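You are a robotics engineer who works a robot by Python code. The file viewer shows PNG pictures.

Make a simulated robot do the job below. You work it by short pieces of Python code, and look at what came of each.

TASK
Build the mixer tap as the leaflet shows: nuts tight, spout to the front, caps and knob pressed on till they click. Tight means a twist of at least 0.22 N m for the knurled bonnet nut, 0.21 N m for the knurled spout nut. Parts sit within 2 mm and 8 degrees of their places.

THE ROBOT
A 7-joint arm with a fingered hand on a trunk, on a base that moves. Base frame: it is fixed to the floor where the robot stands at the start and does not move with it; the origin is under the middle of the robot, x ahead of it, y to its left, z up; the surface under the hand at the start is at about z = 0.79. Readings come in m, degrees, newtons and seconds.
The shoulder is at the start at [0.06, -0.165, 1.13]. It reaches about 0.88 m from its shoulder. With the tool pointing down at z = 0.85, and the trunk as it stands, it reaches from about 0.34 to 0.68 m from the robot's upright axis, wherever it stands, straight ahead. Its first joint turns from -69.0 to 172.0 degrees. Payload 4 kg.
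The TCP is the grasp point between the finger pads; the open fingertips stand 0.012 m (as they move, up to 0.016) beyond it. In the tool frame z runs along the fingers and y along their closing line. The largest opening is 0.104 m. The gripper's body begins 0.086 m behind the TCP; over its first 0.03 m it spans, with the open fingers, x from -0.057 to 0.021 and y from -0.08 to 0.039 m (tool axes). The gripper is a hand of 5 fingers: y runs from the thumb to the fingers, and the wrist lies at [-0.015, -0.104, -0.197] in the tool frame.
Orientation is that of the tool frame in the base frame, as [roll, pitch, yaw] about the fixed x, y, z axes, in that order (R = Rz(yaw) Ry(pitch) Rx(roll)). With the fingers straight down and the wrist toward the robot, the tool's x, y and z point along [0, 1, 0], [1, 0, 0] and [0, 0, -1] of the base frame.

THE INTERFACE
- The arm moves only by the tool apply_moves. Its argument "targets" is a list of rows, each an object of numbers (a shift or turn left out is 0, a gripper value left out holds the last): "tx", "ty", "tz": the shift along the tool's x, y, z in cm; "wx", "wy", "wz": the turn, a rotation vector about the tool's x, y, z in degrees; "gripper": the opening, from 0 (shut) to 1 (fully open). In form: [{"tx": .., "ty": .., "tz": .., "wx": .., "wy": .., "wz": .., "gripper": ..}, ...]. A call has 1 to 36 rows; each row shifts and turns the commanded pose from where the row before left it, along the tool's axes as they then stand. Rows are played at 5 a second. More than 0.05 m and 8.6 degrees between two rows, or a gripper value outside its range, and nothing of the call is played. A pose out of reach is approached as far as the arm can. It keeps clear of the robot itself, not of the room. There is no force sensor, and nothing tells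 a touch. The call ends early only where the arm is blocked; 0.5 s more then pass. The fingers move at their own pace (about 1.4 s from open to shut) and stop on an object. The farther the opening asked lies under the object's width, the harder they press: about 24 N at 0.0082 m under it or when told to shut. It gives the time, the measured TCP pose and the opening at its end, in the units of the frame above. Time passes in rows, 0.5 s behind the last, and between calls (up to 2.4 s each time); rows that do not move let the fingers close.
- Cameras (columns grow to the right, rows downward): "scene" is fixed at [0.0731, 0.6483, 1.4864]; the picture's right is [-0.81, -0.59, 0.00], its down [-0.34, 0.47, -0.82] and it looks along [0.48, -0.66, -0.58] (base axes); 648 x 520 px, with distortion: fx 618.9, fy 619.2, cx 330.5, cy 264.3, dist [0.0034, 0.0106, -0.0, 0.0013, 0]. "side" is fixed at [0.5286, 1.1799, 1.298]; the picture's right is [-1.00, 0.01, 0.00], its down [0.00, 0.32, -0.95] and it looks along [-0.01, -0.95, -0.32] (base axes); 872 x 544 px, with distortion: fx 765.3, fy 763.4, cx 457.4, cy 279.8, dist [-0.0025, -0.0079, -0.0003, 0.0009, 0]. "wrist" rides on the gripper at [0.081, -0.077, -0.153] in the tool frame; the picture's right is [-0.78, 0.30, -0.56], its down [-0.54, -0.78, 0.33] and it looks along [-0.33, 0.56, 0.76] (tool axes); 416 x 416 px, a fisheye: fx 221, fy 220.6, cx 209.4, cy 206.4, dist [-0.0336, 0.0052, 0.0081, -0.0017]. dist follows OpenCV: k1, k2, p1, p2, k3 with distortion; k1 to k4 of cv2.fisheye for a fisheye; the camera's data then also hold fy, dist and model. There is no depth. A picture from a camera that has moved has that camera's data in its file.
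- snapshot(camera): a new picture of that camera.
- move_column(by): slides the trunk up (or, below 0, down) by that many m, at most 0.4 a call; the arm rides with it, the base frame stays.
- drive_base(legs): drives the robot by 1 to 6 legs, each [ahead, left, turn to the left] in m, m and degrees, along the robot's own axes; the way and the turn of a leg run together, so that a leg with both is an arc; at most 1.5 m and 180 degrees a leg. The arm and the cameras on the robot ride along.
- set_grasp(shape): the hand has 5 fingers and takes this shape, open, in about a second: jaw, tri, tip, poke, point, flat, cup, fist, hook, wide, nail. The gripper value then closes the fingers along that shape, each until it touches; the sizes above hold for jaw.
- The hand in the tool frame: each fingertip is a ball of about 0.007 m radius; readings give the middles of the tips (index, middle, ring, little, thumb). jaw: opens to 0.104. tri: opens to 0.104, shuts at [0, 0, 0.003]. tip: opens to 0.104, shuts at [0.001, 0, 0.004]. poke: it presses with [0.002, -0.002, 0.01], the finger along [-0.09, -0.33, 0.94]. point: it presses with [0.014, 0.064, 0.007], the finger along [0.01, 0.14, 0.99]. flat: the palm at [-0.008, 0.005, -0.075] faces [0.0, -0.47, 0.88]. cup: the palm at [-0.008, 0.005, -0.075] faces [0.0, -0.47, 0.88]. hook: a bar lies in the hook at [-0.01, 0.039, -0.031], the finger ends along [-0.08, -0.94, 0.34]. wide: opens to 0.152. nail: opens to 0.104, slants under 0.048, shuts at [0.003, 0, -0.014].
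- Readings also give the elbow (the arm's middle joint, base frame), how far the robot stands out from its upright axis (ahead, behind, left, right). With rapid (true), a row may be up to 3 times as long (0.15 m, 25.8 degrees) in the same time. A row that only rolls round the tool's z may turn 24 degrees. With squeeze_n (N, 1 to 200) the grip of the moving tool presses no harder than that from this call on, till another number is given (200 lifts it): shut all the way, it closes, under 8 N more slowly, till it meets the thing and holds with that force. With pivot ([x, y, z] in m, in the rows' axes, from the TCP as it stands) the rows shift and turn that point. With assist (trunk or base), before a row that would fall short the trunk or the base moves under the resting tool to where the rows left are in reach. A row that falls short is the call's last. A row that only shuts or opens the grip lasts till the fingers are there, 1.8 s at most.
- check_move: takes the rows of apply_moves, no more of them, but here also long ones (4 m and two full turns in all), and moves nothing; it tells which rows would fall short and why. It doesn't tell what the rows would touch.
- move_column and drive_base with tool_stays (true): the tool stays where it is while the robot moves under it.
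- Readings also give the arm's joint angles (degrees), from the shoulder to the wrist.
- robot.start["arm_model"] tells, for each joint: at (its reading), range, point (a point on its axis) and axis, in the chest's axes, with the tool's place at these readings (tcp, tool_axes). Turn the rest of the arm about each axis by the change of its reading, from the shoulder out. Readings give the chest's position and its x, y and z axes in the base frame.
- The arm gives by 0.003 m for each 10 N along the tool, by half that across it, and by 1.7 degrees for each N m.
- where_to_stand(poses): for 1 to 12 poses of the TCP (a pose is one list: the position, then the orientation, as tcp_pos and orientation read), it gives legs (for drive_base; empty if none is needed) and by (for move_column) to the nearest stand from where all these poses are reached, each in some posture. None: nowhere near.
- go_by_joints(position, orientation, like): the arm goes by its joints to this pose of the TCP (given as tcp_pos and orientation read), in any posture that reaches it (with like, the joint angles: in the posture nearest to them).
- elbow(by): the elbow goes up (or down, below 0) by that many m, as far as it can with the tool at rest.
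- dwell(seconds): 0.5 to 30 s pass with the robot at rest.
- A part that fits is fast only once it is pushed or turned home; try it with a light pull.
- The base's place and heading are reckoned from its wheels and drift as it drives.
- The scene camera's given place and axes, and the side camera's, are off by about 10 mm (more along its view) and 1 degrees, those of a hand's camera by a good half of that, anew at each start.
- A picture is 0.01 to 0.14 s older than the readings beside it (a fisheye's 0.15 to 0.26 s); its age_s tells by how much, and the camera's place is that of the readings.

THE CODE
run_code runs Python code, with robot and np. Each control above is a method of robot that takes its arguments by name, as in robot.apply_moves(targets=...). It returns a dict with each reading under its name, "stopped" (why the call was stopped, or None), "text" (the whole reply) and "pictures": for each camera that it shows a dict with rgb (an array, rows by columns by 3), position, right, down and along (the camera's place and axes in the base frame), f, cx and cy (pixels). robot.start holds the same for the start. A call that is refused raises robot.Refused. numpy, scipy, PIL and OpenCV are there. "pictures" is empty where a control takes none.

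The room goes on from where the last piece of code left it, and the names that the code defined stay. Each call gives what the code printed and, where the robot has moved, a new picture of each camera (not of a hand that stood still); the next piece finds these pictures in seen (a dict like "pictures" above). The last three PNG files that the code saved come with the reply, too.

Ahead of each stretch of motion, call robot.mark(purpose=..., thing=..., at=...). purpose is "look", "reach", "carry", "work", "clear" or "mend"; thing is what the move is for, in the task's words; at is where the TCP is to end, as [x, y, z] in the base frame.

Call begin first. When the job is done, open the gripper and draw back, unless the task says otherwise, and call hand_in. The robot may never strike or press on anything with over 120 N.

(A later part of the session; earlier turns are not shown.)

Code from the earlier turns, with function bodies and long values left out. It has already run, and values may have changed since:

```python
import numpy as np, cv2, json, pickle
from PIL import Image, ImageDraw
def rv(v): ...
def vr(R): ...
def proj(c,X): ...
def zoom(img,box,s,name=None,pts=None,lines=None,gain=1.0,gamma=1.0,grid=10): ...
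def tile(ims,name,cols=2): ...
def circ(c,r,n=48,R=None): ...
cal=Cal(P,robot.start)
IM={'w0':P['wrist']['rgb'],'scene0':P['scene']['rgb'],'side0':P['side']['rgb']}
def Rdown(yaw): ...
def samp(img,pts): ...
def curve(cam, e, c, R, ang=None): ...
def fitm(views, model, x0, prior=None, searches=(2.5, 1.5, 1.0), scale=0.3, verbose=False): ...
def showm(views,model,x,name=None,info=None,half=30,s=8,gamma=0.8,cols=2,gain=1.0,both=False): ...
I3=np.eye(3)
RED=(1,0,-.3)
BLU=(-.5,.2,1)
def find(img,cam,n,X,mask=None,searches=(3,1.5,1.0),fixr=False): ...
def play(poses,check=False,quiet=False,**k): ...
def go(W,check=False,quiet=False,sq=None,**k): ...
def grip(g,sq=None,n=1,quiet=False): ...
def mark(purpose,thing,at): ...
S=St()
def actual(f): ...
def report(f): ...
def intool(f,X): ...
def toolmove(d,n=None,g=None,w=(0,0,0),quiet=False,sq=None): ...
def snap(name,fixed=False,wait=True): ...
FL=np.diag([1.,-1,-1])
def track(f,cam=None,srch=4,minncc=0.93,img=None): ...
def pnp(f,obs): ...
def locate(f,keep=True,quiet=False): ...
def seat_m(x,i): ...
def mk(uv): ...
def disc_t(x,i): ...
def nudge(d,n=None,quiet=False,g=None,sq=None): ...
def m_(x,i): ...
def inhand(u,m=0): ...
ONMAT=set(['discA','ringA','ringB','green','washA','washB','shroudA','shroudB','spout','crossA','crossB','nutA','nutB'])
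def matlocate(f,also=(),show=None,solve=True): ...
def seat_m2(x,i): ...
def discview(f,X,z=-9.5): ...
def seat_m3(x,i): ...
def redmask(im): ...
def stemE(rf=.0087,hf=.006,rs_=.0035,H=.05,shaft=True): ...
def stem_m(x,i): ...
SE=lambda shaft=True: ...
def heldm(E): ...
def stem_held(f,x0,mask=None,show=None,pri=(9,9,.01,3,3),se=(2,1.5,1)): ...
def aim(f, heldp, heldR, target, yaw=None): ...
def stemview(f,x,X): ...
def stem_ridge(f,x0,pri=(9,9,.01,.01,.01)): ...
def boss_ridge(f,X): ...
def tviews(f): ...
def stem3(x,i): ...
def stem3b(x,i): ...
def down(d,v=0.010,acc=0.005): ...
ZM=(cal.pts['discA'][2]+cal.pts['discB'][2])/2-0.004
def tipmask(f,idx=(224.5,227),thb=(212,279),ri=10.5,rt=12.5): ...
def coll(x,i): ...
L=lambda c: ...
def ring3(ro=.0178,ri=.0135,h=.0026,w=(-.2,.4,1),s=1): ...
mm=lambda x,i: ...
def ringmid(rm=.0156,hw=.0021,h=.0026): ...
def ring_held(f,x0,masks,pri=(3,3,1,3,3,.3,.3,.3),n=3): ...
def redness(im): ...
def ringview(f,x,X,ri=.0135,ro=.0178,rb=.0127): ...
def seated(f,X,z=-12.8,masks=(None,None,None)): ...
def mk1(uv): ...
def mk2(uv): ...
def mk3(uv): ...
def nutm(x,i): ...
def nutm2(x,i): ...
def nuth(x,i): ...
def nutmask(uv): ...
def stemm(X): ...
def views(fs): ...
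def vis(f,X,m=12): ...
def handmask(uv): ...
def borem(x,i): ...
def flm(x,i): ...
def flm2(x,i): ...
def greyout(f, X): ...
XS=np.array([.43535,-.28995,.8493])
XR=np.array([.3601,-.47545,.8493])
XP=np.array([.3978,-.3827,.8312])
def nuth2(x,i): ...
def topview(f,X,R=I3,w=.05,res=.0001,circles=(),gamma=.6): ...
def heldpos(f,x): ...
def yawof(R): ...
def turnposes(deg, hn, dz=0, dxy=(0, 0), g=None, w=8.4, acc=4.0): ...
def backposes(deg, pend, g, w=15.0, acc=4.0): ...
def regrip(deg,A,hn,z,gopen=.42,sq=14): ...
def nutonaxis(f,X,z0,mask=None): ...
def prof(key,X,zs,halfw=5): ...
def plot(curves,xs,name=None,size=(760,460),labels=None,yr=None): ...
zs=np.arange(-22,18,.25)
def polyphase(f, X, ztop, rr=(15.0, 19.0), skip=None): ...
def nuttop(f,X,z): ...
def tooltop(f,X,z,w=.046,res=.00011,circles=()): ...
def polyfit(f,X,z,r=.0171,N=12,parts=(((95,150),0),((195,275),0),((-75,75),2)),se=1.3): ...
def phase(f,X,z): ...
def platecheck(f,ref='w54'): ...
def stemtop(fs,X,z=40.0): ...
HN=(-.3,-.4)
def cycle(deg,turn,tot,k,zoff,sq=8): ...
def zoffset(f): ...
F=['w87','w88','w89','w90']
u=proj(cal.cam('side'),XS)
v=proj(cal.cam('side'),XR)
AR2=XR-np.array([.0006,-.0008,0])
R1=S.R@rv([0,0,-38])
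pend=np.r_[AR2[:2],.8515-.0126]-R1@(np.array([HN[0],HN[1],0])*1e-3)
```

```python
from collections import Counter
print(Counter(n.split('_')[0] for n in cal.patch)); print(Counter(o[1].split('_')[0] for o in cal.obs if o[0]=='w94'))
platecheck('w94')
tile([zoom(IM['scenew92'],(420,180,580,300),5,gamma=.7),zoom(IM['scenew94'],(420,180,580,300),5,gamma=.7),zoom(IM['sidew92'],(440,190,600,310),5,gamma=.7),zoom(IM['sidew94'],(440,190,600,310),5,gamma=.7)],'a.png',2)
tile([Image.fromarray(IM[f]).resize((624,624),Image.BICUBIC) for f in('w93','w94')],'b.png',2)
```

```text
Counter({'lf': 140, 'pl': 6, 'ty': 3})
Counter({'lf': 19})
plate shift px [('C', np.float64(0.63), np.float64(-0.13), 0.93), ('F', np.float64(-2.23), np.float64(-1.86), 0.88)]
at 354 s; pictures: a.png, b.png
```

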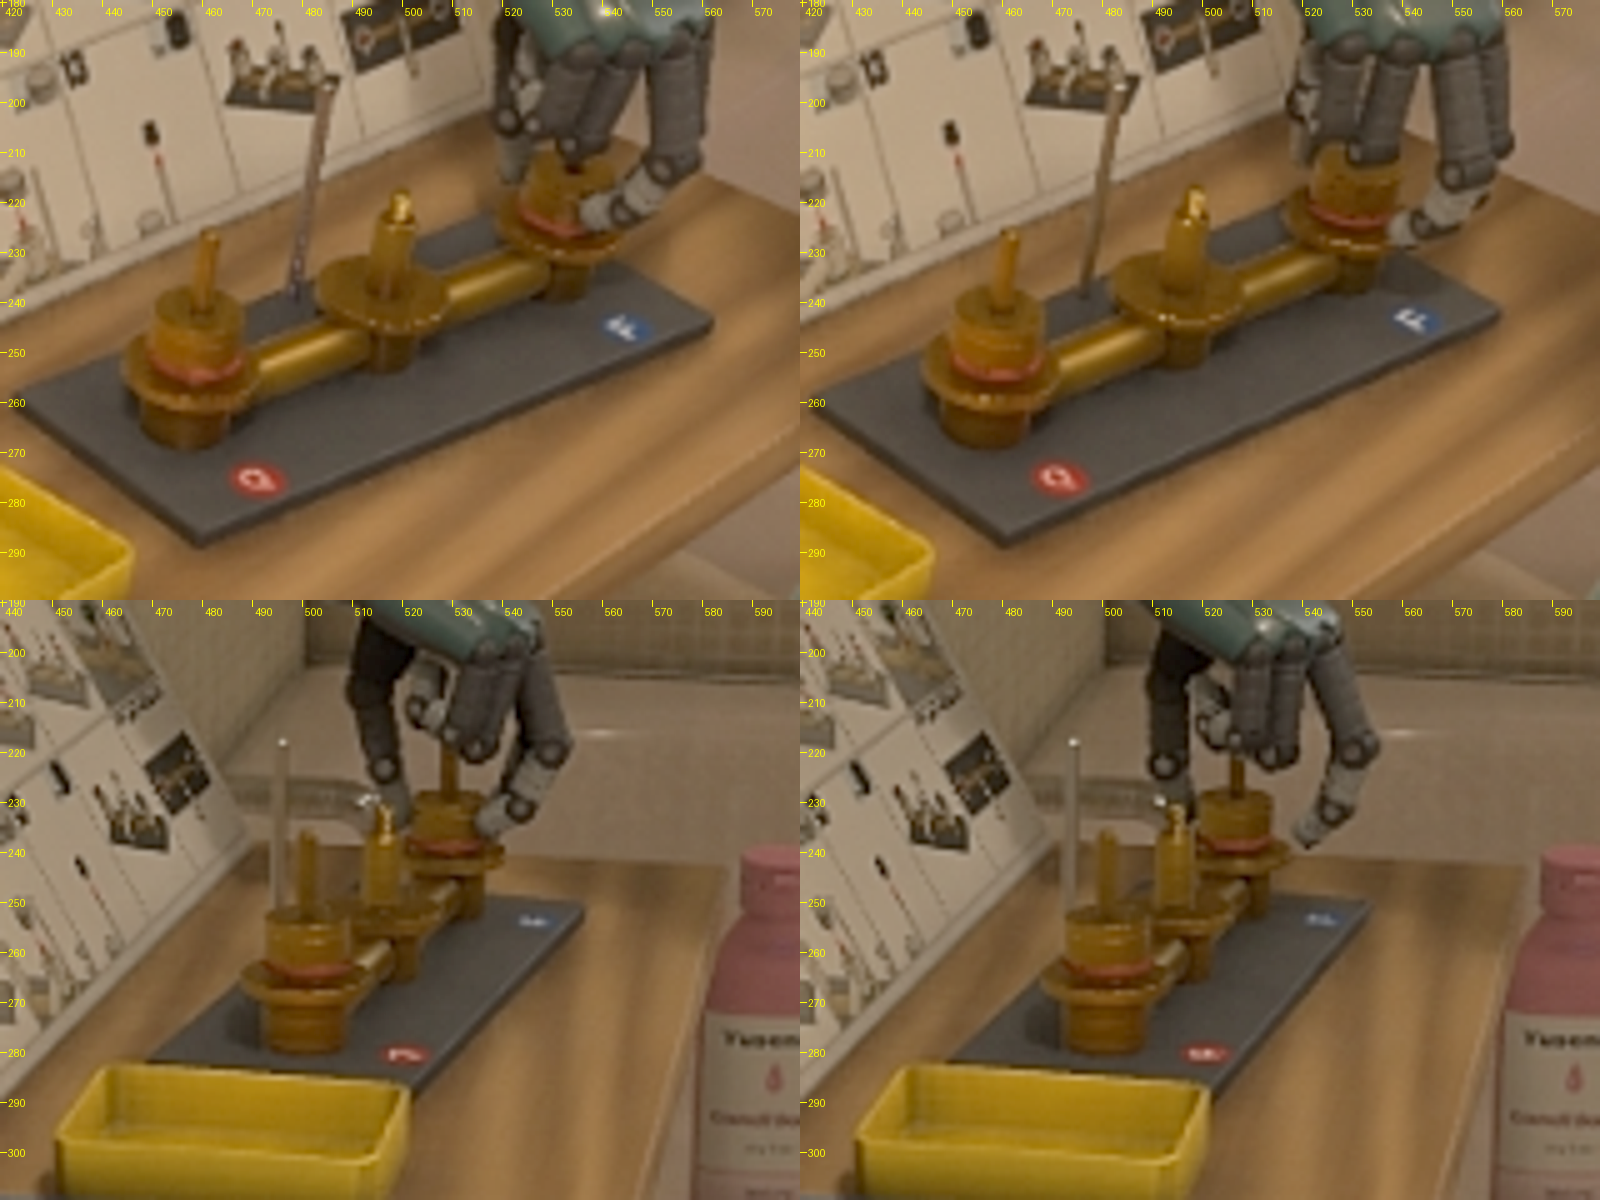

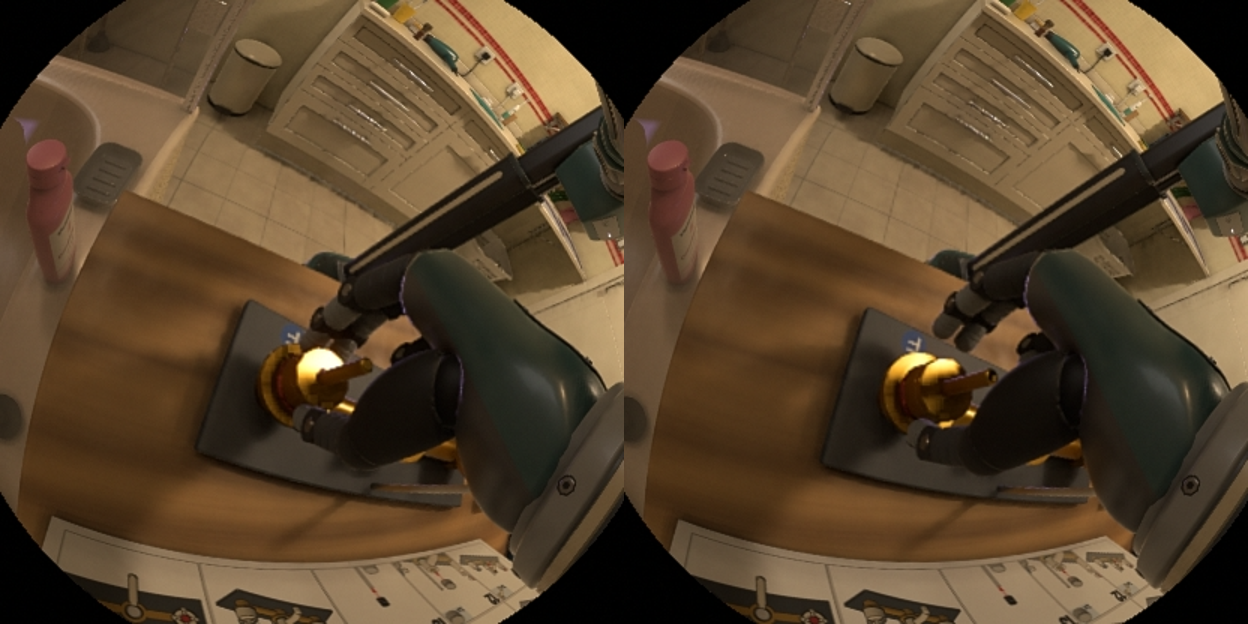

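```python
for n in [n for n in cal.patch if n.startswith('pl_')]:
    del cal.patch[n]; cal.obs=[o for o in cal.obs if o[1]!=n]
OFF=np.array([0,-.001,.012])
stop=np.array([.378,-.425,.955])-OFF
mark('clear','bonnet nut',stop+OFF)
W=[(S.p+[.004,-.002,.02],None,.5),(S.p+[.005,-.002,.062],Rdown(-112)),(S.p+[.006,.004,.088],Rdown(-85)),(stop,Rdown(30))]
go(W,check=True,w=8.4,blend=.02)
go(W,w=8.4,blend=.02)
S.r=robot.set_grasp(shape='nail'); S.g=1.0
snap('w95',True,wait=False); locate('w95'); report('w95')
Image.fromarray(IM['w95']).resize((832,832),Image.BICUBIC).save('a.png')
```

```text
check: every row is in reach
fingertips at the last pose, as now bent (base frame): [[0.401, -0.447, 0.951], [0.387, -0.456, 0.951], [0.354, -0.431, 1.009], [0.344, -0.436, 1.016], [0.363, -0.397, 0.951]]
22 rows t 358.7 tcp [0.3781, -0.4234, 0.955] [179.9, 0.2, 30.0] err [ 0.1  0.6 12. ] [-0.2  0.1  0. ] w 0.0513 q [124.5, 109.0, -111.2, 109.7, -128.8, 85.9, -121.3] chest 1.1334 stop None turn [110.0, -40.0] []
w95 cam-derived minus cmd [ 0.2   0.79 11.37] [-0.01  0.08 -0.  ]  reading minus cmd [ 0.7 -0.1 12.9] [-0.09 -0.05 -0.1 ]
w95 marks 110 rms 0.054 dp [-0.77 -0.25  0.45 -0.05  0.07 -0.07]
w95 act [ 0.3777 -0.4239  0.9556] | act-cam [-0.5 -0.7  1.2] [-0.05  0.07 -0.07] | act-read [-1.   0.2 -0.3] [0.03 0.2  0.03] | act-cmd [-0.3  0.1 12.6] [-0.06  0.15 -0.07]
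at 360 s; pictures: scene, wrist, side, a.png
```

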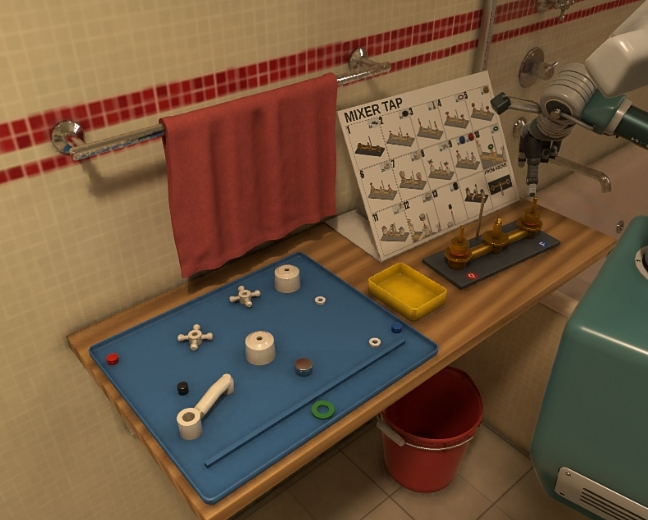

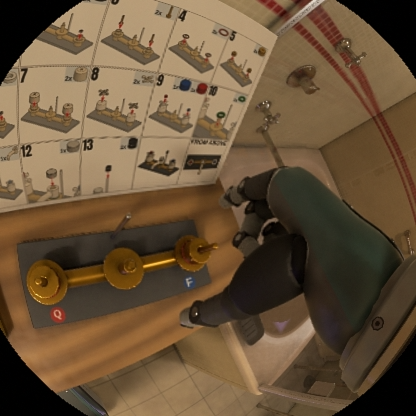

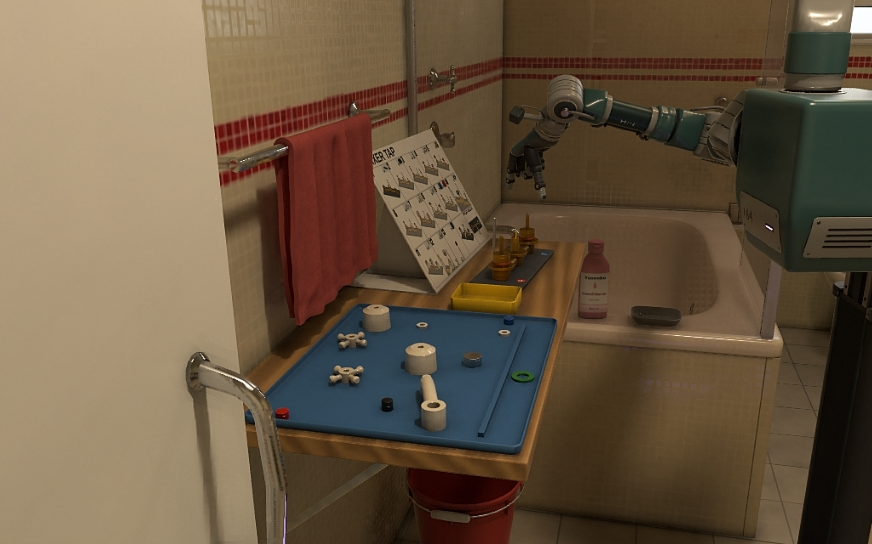

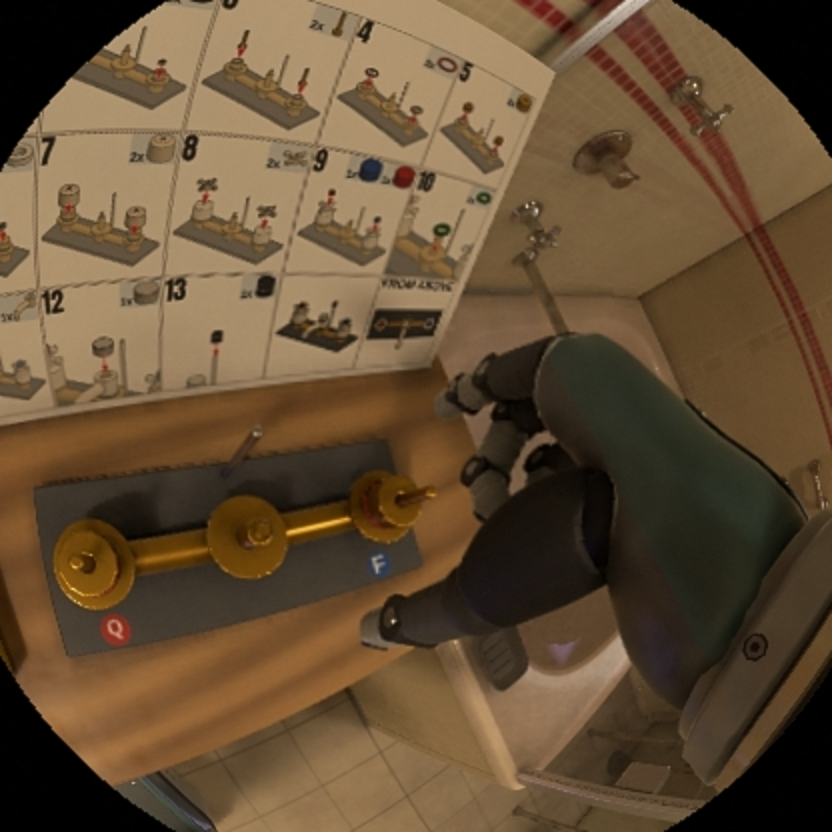

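```python
T0=dict(L=XS.copy(),R=XR.copy(),P=XP.copy(),C=cal.pts['C'].copy(),F=cal.pts['F'].copy(),rod=cal.pts['rod'].copy())
def tapx(x,P): return T0['P']*[1,1,0]+rv([0,0,x[2]])@(P-T0['P']*[1,1,0])+[x[0]*1e-3,x[1]*1e-3,0]
def tapm(parts):
    def m(x,i):
        E=[]
        for n in parts:
            c=tapx(x,T0[n]).copy()
            if n in 'LRP': c[2]=.8312; E.append(dict(c=c,r=.02622,z=0,pol=-1,w=(1,.3,-.8)))
            elif n=='C': E.append(dict(c=c,r=.0101,z=0,pol=-1,w=RED))
            else: E.append(dict(c=c,r=.0104,z=0,pol=-1,w=BLU))
        return T0['P'],I3,E
    return m
def tapmask(f,x):
    cs=[proj(cal.cam(f),tapx(x,T0[n])*[1,1,0]+[0,0,.8312 if n in 'LRP' else .802]) for n in 'LRPCF']; cs=np.array(cs)
    def m(uv):
        j=np.linalg.norm(uv[:,None]-cs[None],axis=2).argmin(1); d=uv-cs[j]; d/=np.linalg.norm(d,axis=1)[:,None]
        q=samp(IM[f],(uv+3.0*d)[:,None,:])[:,0]; q2=samp(IM[f],(uv-2.2*d)[:,None,:])[:,0]
        return (q[:,2]>.6*q[:,0])&(q[:,0]<75)&((q2[:,2]<.35*q2[:,0])|(j>2))&handmask(uv)
    return m
def tapfit(fs,x0,parts='LRPCF',show='a.png',prior=(5,5,3),searches=(2.5,1.5,1)):
    x=np.array(x0,float)
    for it in range(2):
        V=[(IM[f],cal.cam(f),tapmask(f,x)) for f in fs]; x,inf=fitm(V,tapm(parts),x,prior=prior,searches=searches if it==0 else (1.2,1))
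    print('tap',x.round(2),inf['sd'].round(2),round(inf['rms'],2),inf['per'])
    if show:
        c,R,E=tapm(parts)(x,0); L=[curve(V[0][1],e,e['c'],R)[0] for e in E]; zoom(V[0][0],(10,205,250,335),6,show,lines=L,gamma=.6)
    return x
def settap(x):
    global XS,XR,XP,XROD,TAP,FRONT
    TAP=np.array(x); XS=tapx(x,T0['L']); XR=tapx(x,T0['R']); XP=tapx(x,T0['P']); XROD=tapx(x,T0['rod']); d=XS-XR; FRONT=np.degrees(np.arctan2(d[1],d[0]))+90
    print('XS',XS,'XR',XR,'XP',XP,'front az',FRONT)
xt=tapfit(['w95'],[2.8,-1.6,1.7]); settap(xt)
print('check on an old picture'); _=tapfit(['w50'],[0,0,0],show=None)
phase('w94',XR,6.6)
```

```text
tap [ 3.02 -1.02  1.92] [0.07 0.08 0.06] 0.22 [(0, 0, 60, -0.07), (0, 1, 32, 0.14), (0, 2, 67, -0.02), (0, 3, 29, 0.19), (0, 4, 23, 0.13)]
XS [ 0.4352 -0.2898  0.8493] XR [ 0.3662 -0.4777  0.8493] XP [ 0.4008 -0.3837  0.8312] front az 159.84030376294334
check on an old picture
tap [-0.    0.05 -0.  ] [0.05 0.08 0.04] 0.17 [(0, 0, 25, -0.06), (0, 1, 54, 0.06), (0, 2, 80, -0.0), (0, 3, 32, 0.13), (0, 4, 34, 0.08)]
w94 yaw -117.9 world phase 14.2  rel hand 12.1  amp 0.15 err 0.13 n 129
at 360 s; pictures: a.png
```

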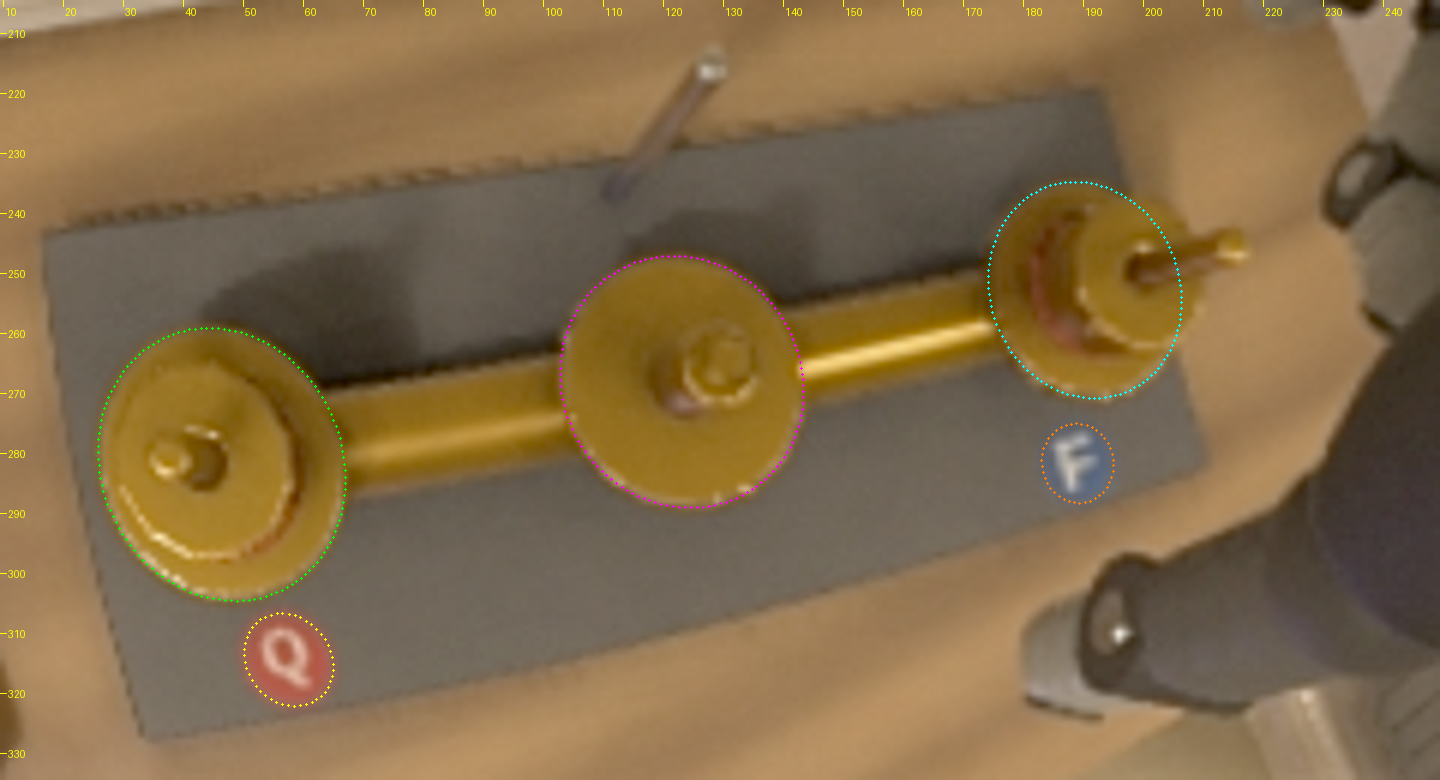

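```python
XW=cal.pts['washA']; RW=Rdown(28); OFFM=np.array([0.0005,-.0008,.0115])
hov=np.array([XW[0],XW[1],ZM+.022])-RW@[.003,-.0005,0]-OFFM
mark('reach','washer',[XW[0],XW[1],ZM-.007])
W=[(np.array([.40,-.25,.935]),RW,.5),(hov+[0,-.01,.075],RW,.28),(hov,)]
c=go(W,check=True,blend=.05)
go(W,blend=.05)
snap('w96',True); matlocate('w96',also=['washA'],solve=False); print(S.r['fingertips'],S.r['width']); print(intool('w96',cal.pts['washA'])*1e3)
X,x,inf,m=find(IM['w96'],cal.cam('w96'),'washA',cal.pts['washA']); print(intool('w96',X)*1e3,x[2:])
Image.fromarray(IM['w96']).resize((832,832),Image.BICUBIC).save('a.png')
```

```text
check: every row is in reach
fingertips at the last pose, as now bent (base frame): [[0.474, -0.068, 0.814], [0.437, -0.018, 0.861], [0.421, -0.022, 0.87], [0.411, -0.026, 0.877], [0.418, 0.037, 0.813]]
15 rows t 363.8 tcp [0.4475, -0.0155, 0.8129] [179.8, 0.0, 27.8] err [3.3 0.  8.3] [-0.2 -0.1 -0.2] w 0.03 q [97.0, 41.2, -122.7, 125.5, -121.6, 96.7, -29.0] chest 1.1336 stop None turn [240.0, -100.0] []
w96 cam-derived minus cmd [ 3.33 -0.75  9.55] [-0.17  0.11 -0.17]  reading minus cmd [ 3.25 -0.17  7.97] [-0.18 -0.09 -0.3 ]
w96 {'crossB': ([0.1, -0.5], [4.21], np.float64(0.15)), 'shroudB': ([0.4, -0.1], [4.48], np.float64(0.14)), 'washA': ([1.1, -0.1], [9.58, 4.17], np.float64(0.21)), 'washB': ([0.6, -0.4], [9.42, 4.33], np.float64(0.14))}
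w96 marks 17 rms 0.079 dp [-0.81  0.6   0.4   0.02 -0.   -0.01]
w96 act [ 0.4467 -0.0154  0.8138] | act-cam [-0.9  0.9 -0.4] [ 0.02 -0.   -0.01] | act-read [-0.8  0.3  1.2] [0.03 0.2  0.12] | act-cmd [2.5 0.1 9.2] [-0.15  0.1  -0.18]
[[0.0018, 0.022, -0.0133], [-0.0092, -0.0044, -0.0469], [-0.0251, -0.0065, -0.0555], [-0.0359, -0.0084, -0.0614], [0.0025, -0.0228, -0.0148]] 0.03
[ 0.8522 -0.6194 15.1152]
[ 1.1243 -0.7831 15.1142] [9.6051 4.1675]
at 364 s; pictures: scene, wrist, side, a.png
```

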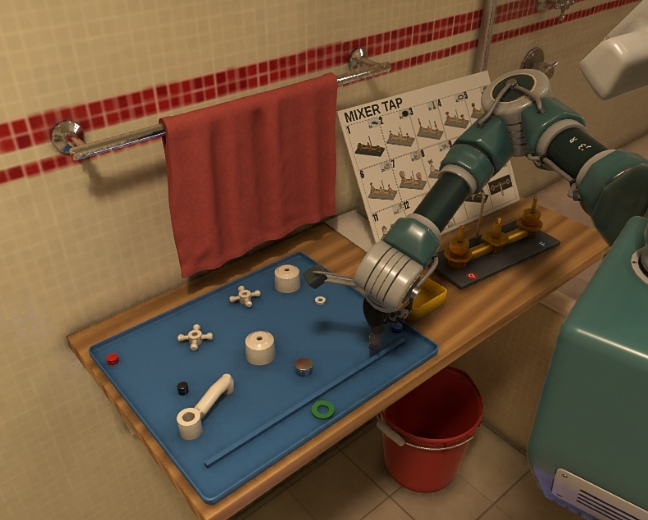

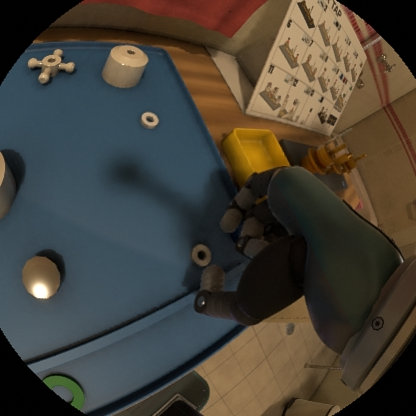

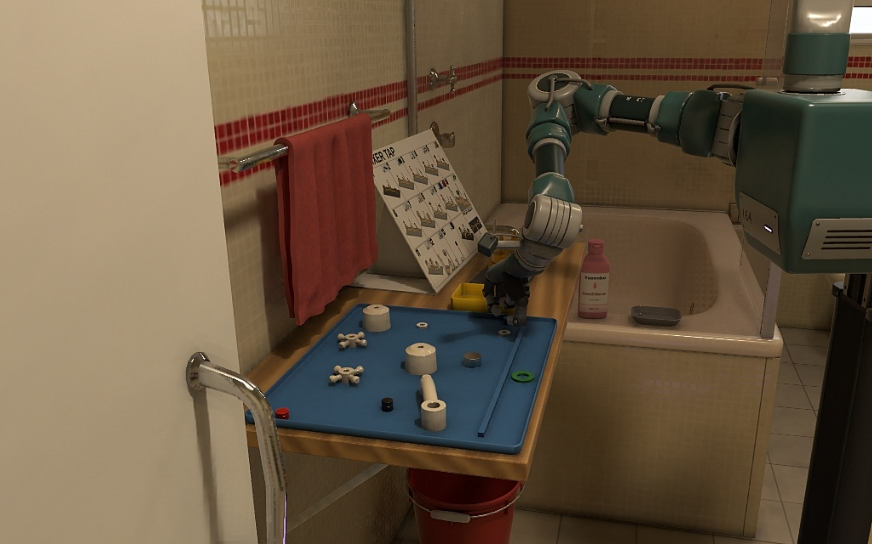

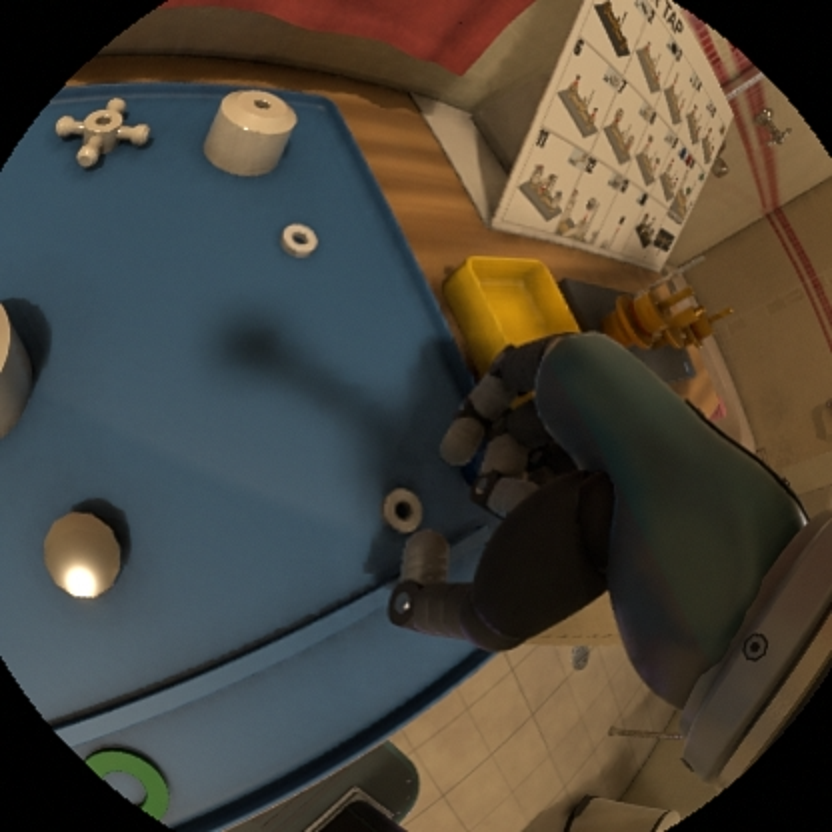

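```python
down([-1.5,-.3,26.8])
grip(0,sq=5,n=3); print(S.r['fingertips'])
mark('carry','washer',[XS[0],XS[1],.852])
toolmove([0,0,-32],4)
snap('w97',True); ONMAT.discard('washA'); matlocate('w97',solve=False); print(S.r['fingertips'])
def washm(x,i):
    c=np.array(x[:3])*1e-3; R=rv([x[3],x[4],0])@FL
    return c,R,[dict(r=x[5]*1e-3,z=0,a=(95,265),pol=-1),dict(r=x[5]*1e-3,z=-.0046,a=(-75,75),pol=-1),dict(r=x[6]*1e-3,z=0,a=(-85,85),pol=1),dict(r=x[6]*1e-3,z=-.0046,a=(110,250),pol=1)]
tile(showm(tviews('w97'),washm,[2.6,-.5,-10.5,0,0,9.5,4.4],half=20,s=12,gamma=.6,both=True),'a.png',2)
```

```text
5 rows t 365.7 tcp [0.4477, -0.0174, 0.7914] [-179.9, 0.0, 27.8] err [ 4.9 -1.4 13.6] [ 0.1  0.  -0.2] w 0.03 q [94.6, 40.4, -124.7, 123.7, -124.4, 94.3, -27.8] chest 1.1339 stop None turn [240.0, -100.0] []
3 rows t 367.7 tcp [0.4451, -0.0175, 0.79] [-180.0, 0.0, 27.8] err [ 2.3 -1.5 12.2] [ 0.   0.  -0.2] w 0.0127 q [94.5, 40.3, -124.9, 123.7, -124.6, 94.4, -27.6] chest 1.1338 stop None turn [240.0, -100.0] []
[[0.0025, 0.0131, -0.0139], [-0.0086, -0.0041, -0.0541], [-0.0254, -0.0069, -0.0617], [-0.0359, -0.0078, -0.0684], [0.0037, -0.0161, -0.0153]]
4 rows t 368.9 tcp [0.4449, -0.0169, 0.8214] [-180.0, 0.0, 27.8] err [ 2.1 -0.9 11.6] [ 0.   0.  -0.2] w 0.0119 q [98.2, 41.9, -122.8, 126.3, -121.0, 96.7, -29.4] chest 1.1338 stop None turn [240.0, -100.0] []
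w97 cam-derived minus cmd [ 2.72 -0.81 10.68] [ 0.03  0.09 -0.12]  reading minus cmd [ 2.12 -1.03 11.47] [-0.   0.  -0.2]
w97 {'crossB': ([-0.4, -0.1], [4.25], np.float64(0.09)), 'shroudB': ([-0.6, -0.1], [4.44], np.float64(0.13)), 'washB': ([-0.3, -0.0], [9.54, 4.48], np.float64(0.13))}
w97 marks 17 rms 0.054 dp [ 0.47 -0.02 -0.01  0.01  0.01  0.03]
w97 act [ 0.4457 -0.0169  0.8209] | act-cam [ 0.2 -0.1  0.4] [0.01 0.01 0.03] | act-read [ 0.8  0.1 -0.4] [0.03 0.1  0.11] | act-cmd [ 2.9 -0.9 11.1] [ 0.03  0.1  -0.09]
[[0.0025, 0.0131, -0.0139], [-0.0085, -0.0028, -0.0571], [-0.0252, -0.0057, -0.0636], [-0.0361, -0.0057, -0.0686], [0.0029, -0.016, -0.0142]]
at 369 s; pictures: scene, wrist, side, a.png
```

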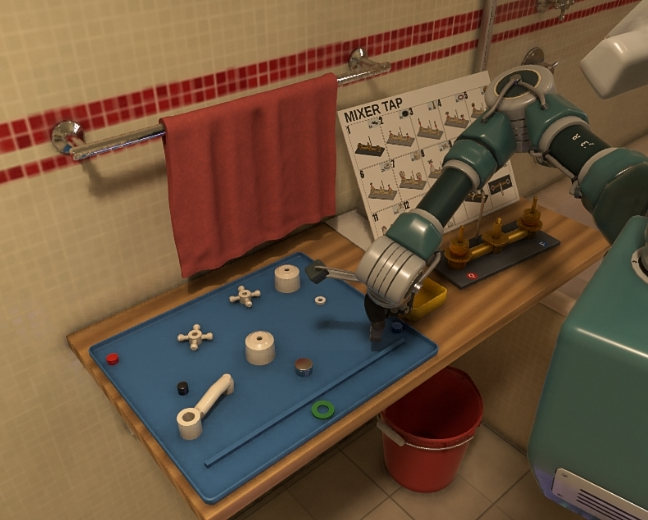

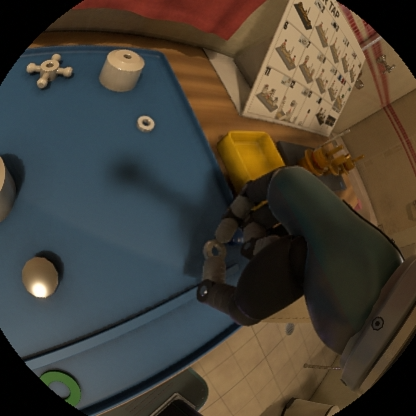

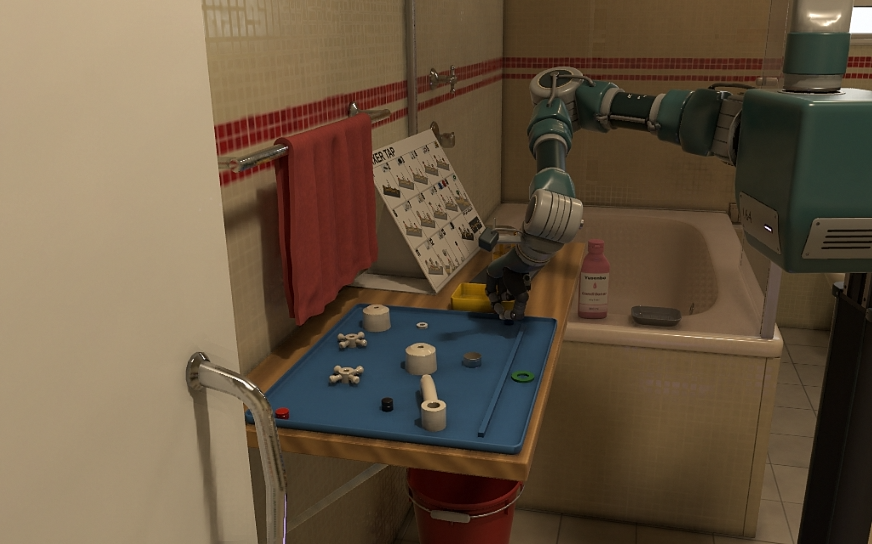

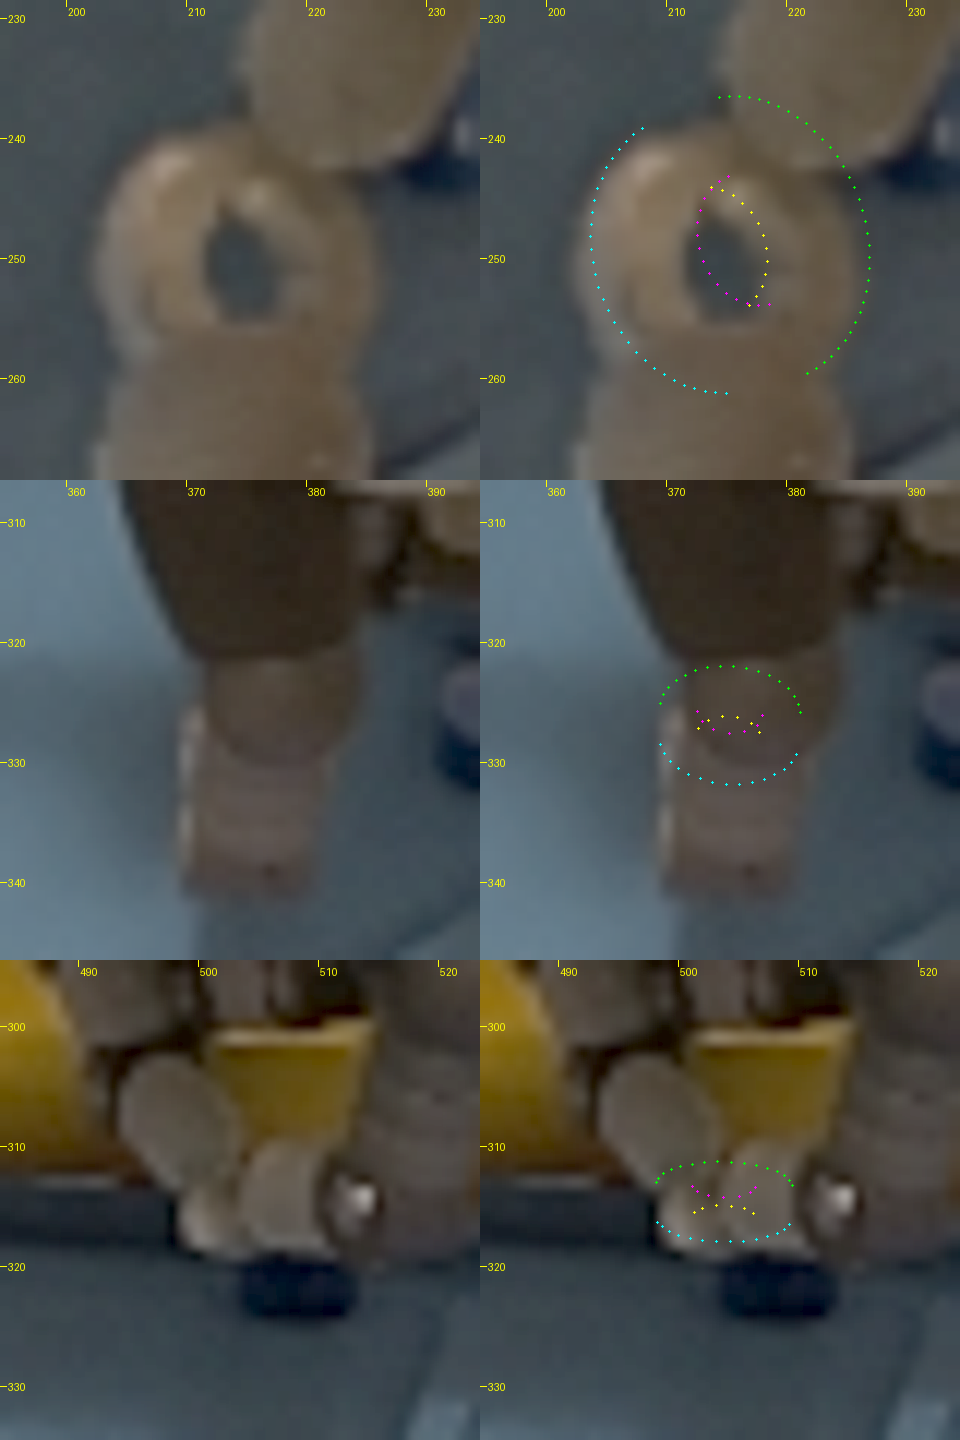

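```python
def wmask(uv): return (uv[:,1]<256)&~((uv[:,0]>213)&(uv[:,1]<244))
x97,inf=fitm([tviews('w97')[0]+(wmask,)],washm,[2,-2,-8.7,0,0,9.5,4.4],prior=[3,3,.1,2,2,.2,.2],searches=(2,1.5,1)); print(x97.round(2),inf['sd'].round(2),inf['rms'],inf['per'])
ims=showm(tviews('w97')[:1],washm,x97,half=20,s=10,gamma=.6,both=True)
xl,im2=stemtop(['w95','w96','w97','scenew95'],XS); tile(ims+im2,'a.png',3)
xr,im2=stemtop(['w95','scenew95','scenew97'],XR); tile(im2,'b.png',3)
```

```text
[ 1.89 -1.69 -8.7  -1.46  0.01  9.44  4.65] [0.17 0.17 0.13 2.12 1.87 0.14 0.2 ] 0.1443287784599782 [(0, 0, 13, -0.01), (0, 1, 17, 0.04), (0, 2, 13, -0.02), (0, 3, 13, 0.05)]
stem [ 0.4  -0.7   0.32 -0.24  3.74] [0.19 0.26 0.3  0.73 0.1 ] 0.22
stem [-0.56  0.71 -0.55  0.22  3.91] [0.21 0.46 0.37 0.72 0.11] 0.27
at 369 s; pictures: a.png, b.png
```

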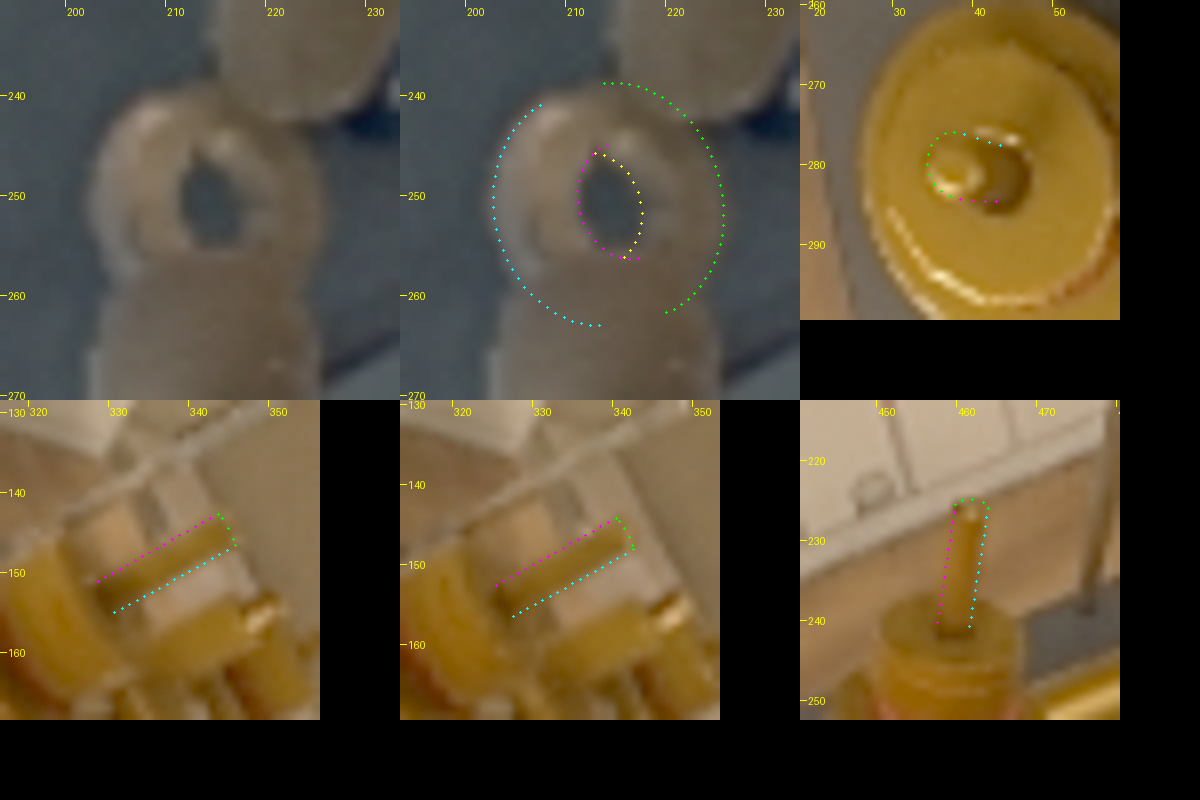

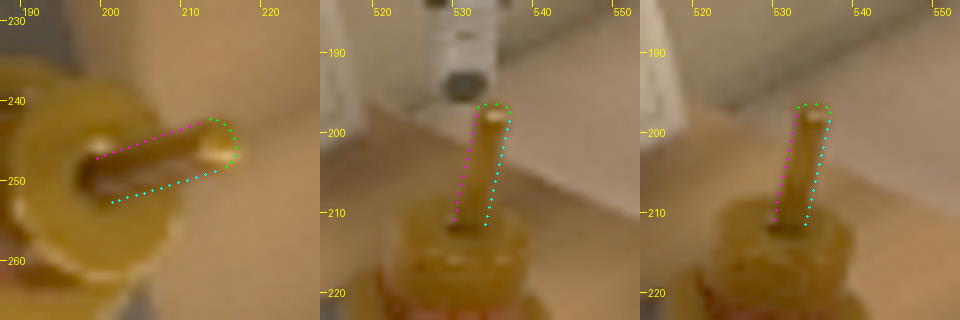

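```python
ZST=.8890
def carry(hp,target,R,off,via=(),high=.03,**k):
    tgt=np.asarray(target)-R@(np.array(hp)*1e-3)-off
    return list(via)+[(tgt+[0,0,high],R),(tgt,)]
RT=Rdown(28)@rv([0,2,0]); OFFL=np.array([.0008,-.0008,.0118])
TL=np.array([XS[0]+.0003,XS[1]-.0004,ZST])
W=carry([1.9,-1.7,-4.1],TL+[0,0,.0045],RT,OFFL,via=[(S.p+[0,-.02,.06],),(np.array([.437,-.2,.905]),RT)],high=.024)
go(W,blend=.03,vend=.6)
snap('w98',True); locate('w98'); report('w98'); tapfit(['w98'],TAP,'LC',show=None,prior=(.5,.5,.01))
x98,inf=fitm([tviews('w98')[0]+(wmask,)],washm,x97,prior=[3,3,.1,2,2,.2,.2],searches=(1.5,1,1)); print(x98.round(2),inf['sd'].round(2),inf['rms'],inf['per'])
def overstem(f,x,model,T,thick,r=.00385,half=22,s=11):
    pa,Ra=actual(f); Rf=Ra@rv([x[3],x[4],0])@FL; B=pa+Ra@(x[:3]*1e-3)-Rf[:,2]*thick; print('hole bottom - stem top',(B-T)*1e3,'axis',Rf[:,2]); ims=[]
    for k,(im,c) in enumerate(views([f,'scene'+f,'side'+f])):
        tc=tviews(f)[k][1]; cc,R,E=model(x,k); L=[np.concatenate([curve(tc,e,cc,R)[0] for e in E]),proj(c,circ(T,r,20))]
        u=np.round(proj(c,B)); box=(u[0]-half,u[1]-half,u[0]+half,u[1]+half); ims.append((zoom(im,box,s,gamma=.6),zoom(im,box,s,gamma=.6,lines=L)))
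    tile([a for a,b in ims]+[b for a,b in ims],'a.png',3); return B
B=overstem('w98',x98,washm,TL,.0046)
```

```text
13 rows t 372.3 tcp [0.4349, -0.2931, 0.8902] [179.7, -2.0, 28.0] err [ 0.9 -1.4 12.7] [-0.3 -0.1 -0. ] w 0.0125 q [113.0, 93.2, -121.8, 121.0, -133.4, 83.2, -84.4] chest 1.138 stop None turn [280.0, -60.0] []
w98 cam-derived minus cmd [ 2.46 -1.5  12.75] [-0.25 -0.08  0.22]  reading minus cmd [ 0.91 -1.51 12.66] [-0.26 -0.14 -0.01]
w98 marks 114 rms 0.048 dp [ 0.04 -0.1  -1.01  0.07  0.01 -0.15]
w98 act [ 0.4357 -0.2933  0.8892] | act-cam [-0.7 -0.1 -1.1] [ 0.07  0.01 -0.15] | act-read [ 0.8 -0.1 -1. ] [0.09 0.08 0.08] | act-cmd [ 1.7 -1.6 11.7] [-0.18 -0.06  0.07]
tap [ 3.41 -1.    1.92] [0.12 0.09 0.01] 0.22 [(0, 0, 51, 0.05), (0, 1, 38, 0.05)]
[ 1.34 -2.06 -8.7  -3.22 -0.72  9.48  4.7 ] [0.22 0.23 0.13 3.31 2.37 0.19 0.23] 0.2131812340042783 [(0, 0, 5, 0.18), (0, 1, 17, 0.02), (0, 2, 11, 0.08), (0, 3, 2, -0.13)]
hole bottom - stem top [ 0.321  -0.9866  4.3802] axis [-0.0472  0.0421  0.998 ]
at 373 s; pictures: scene, wrist, side, a.png
```

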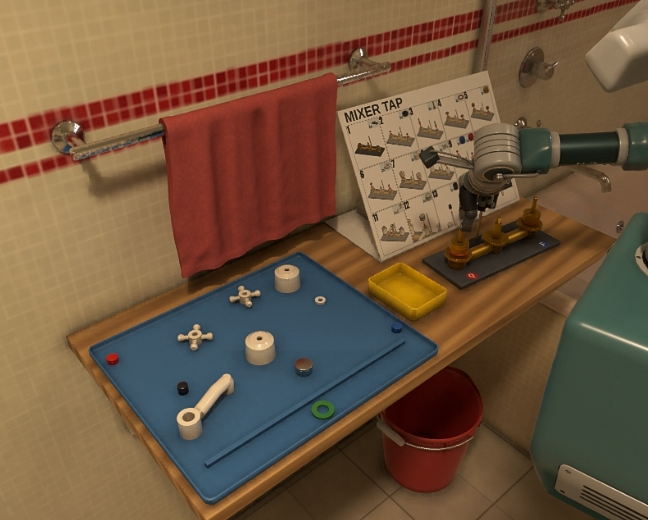

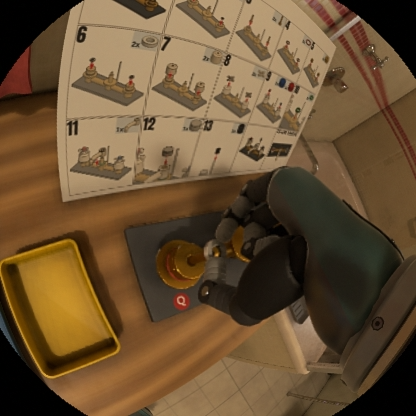

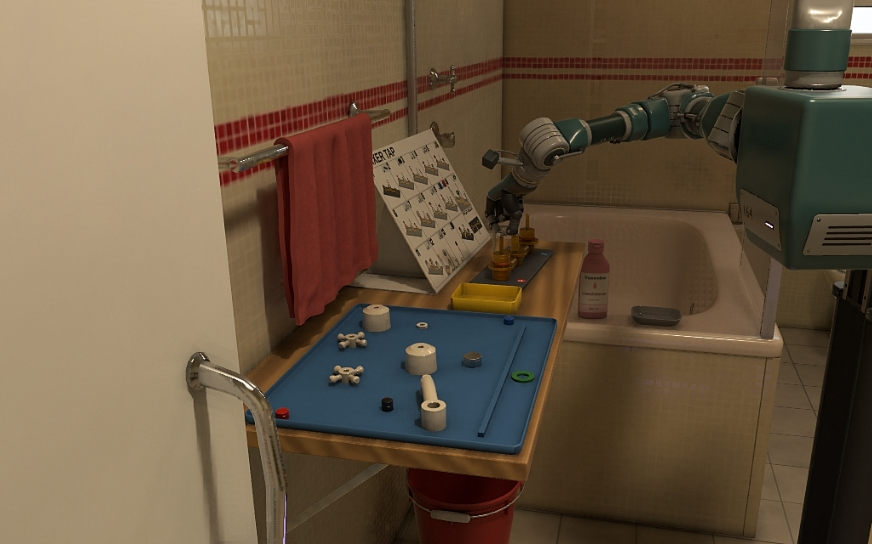

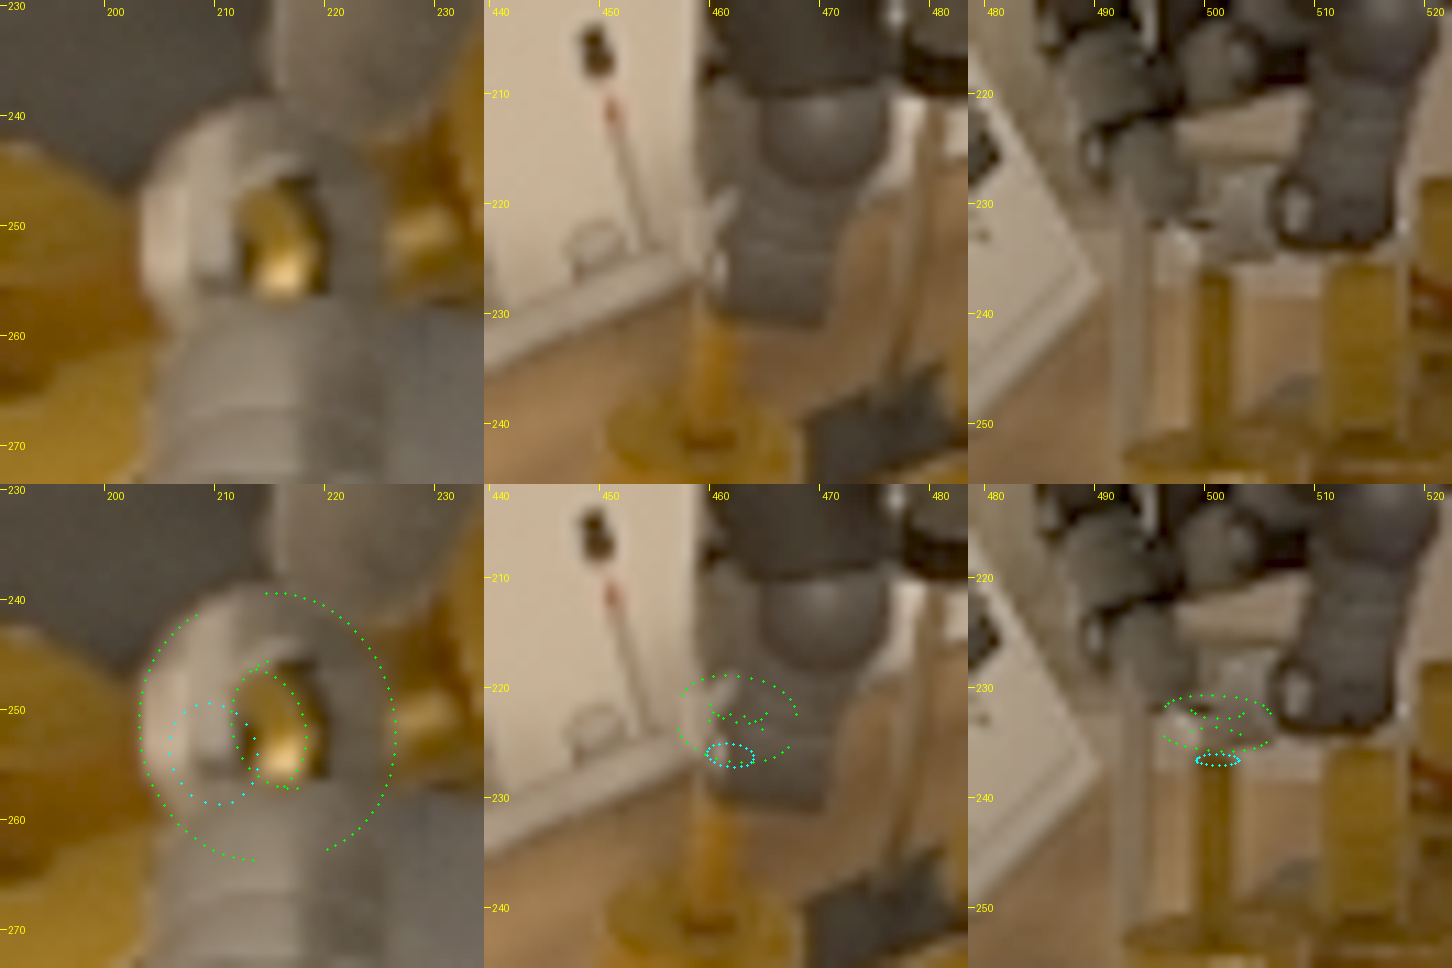

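```python
def thread(d,depth,steps=None):
    p=S.p.copy(); d=np.r_[d,0]*1e-3; zz=steps or list(np.arange(2.5,depth,2.7))+[depth]
    return play([(p+d*.8+[0,0,-.0004],S.R,S.g)]+[(p+d+[0,0,-z*1e-3],S.R,S.g) for z in zz])
thread([-.3,1.0],10.5)
snap('w99',True); locate('w99'); report('w99')
B=overstem('w99',x98,washm,TL,.0046)
```

```text
5 rows t 374.2 tcp [0.4355, -0.2914, 0.8788] [179.6, -2.0, 28.1] err [ 1.8 -0.7 11.8] [-0.4 -0.2  0.1] w 0.0125 q [111.7, 92.7, -122.6, 120.7, -134.5, 81.8, -82.8] chest 1.138 stop None turn [280.0, -60.0] []
w99 cam-derived minus cmd [ 3.5  -2.43 11.43] [-0.21 -0.18  0.09]  reading minus cmd [ 1.81 -0.81 11.66] [-0.35 -0.19  0.09]
w99 marks 113 rms 0.05 dp [-0.1   0.15  0.02  0.04  0.1  -0.03]
w99 act [ 0.4362 -0.2922  0.8786] | act-cam [-0.9  1.   0.1] [ 0.04  0.1  -0.03] | act-read [ 0.7 -0.7 -0.1] [ 0.18  0.1  -0.03] | act-cmd [ 2.6 -1.5 11.6] [-0.18 -0.08  0.06]
hole bottom - stem top [ 0.8577  0.15   -6.2538] axis [-0.0476  0.0421  0.998 ]
at 375 s; pictures: scene, wrist, side, a.png
```

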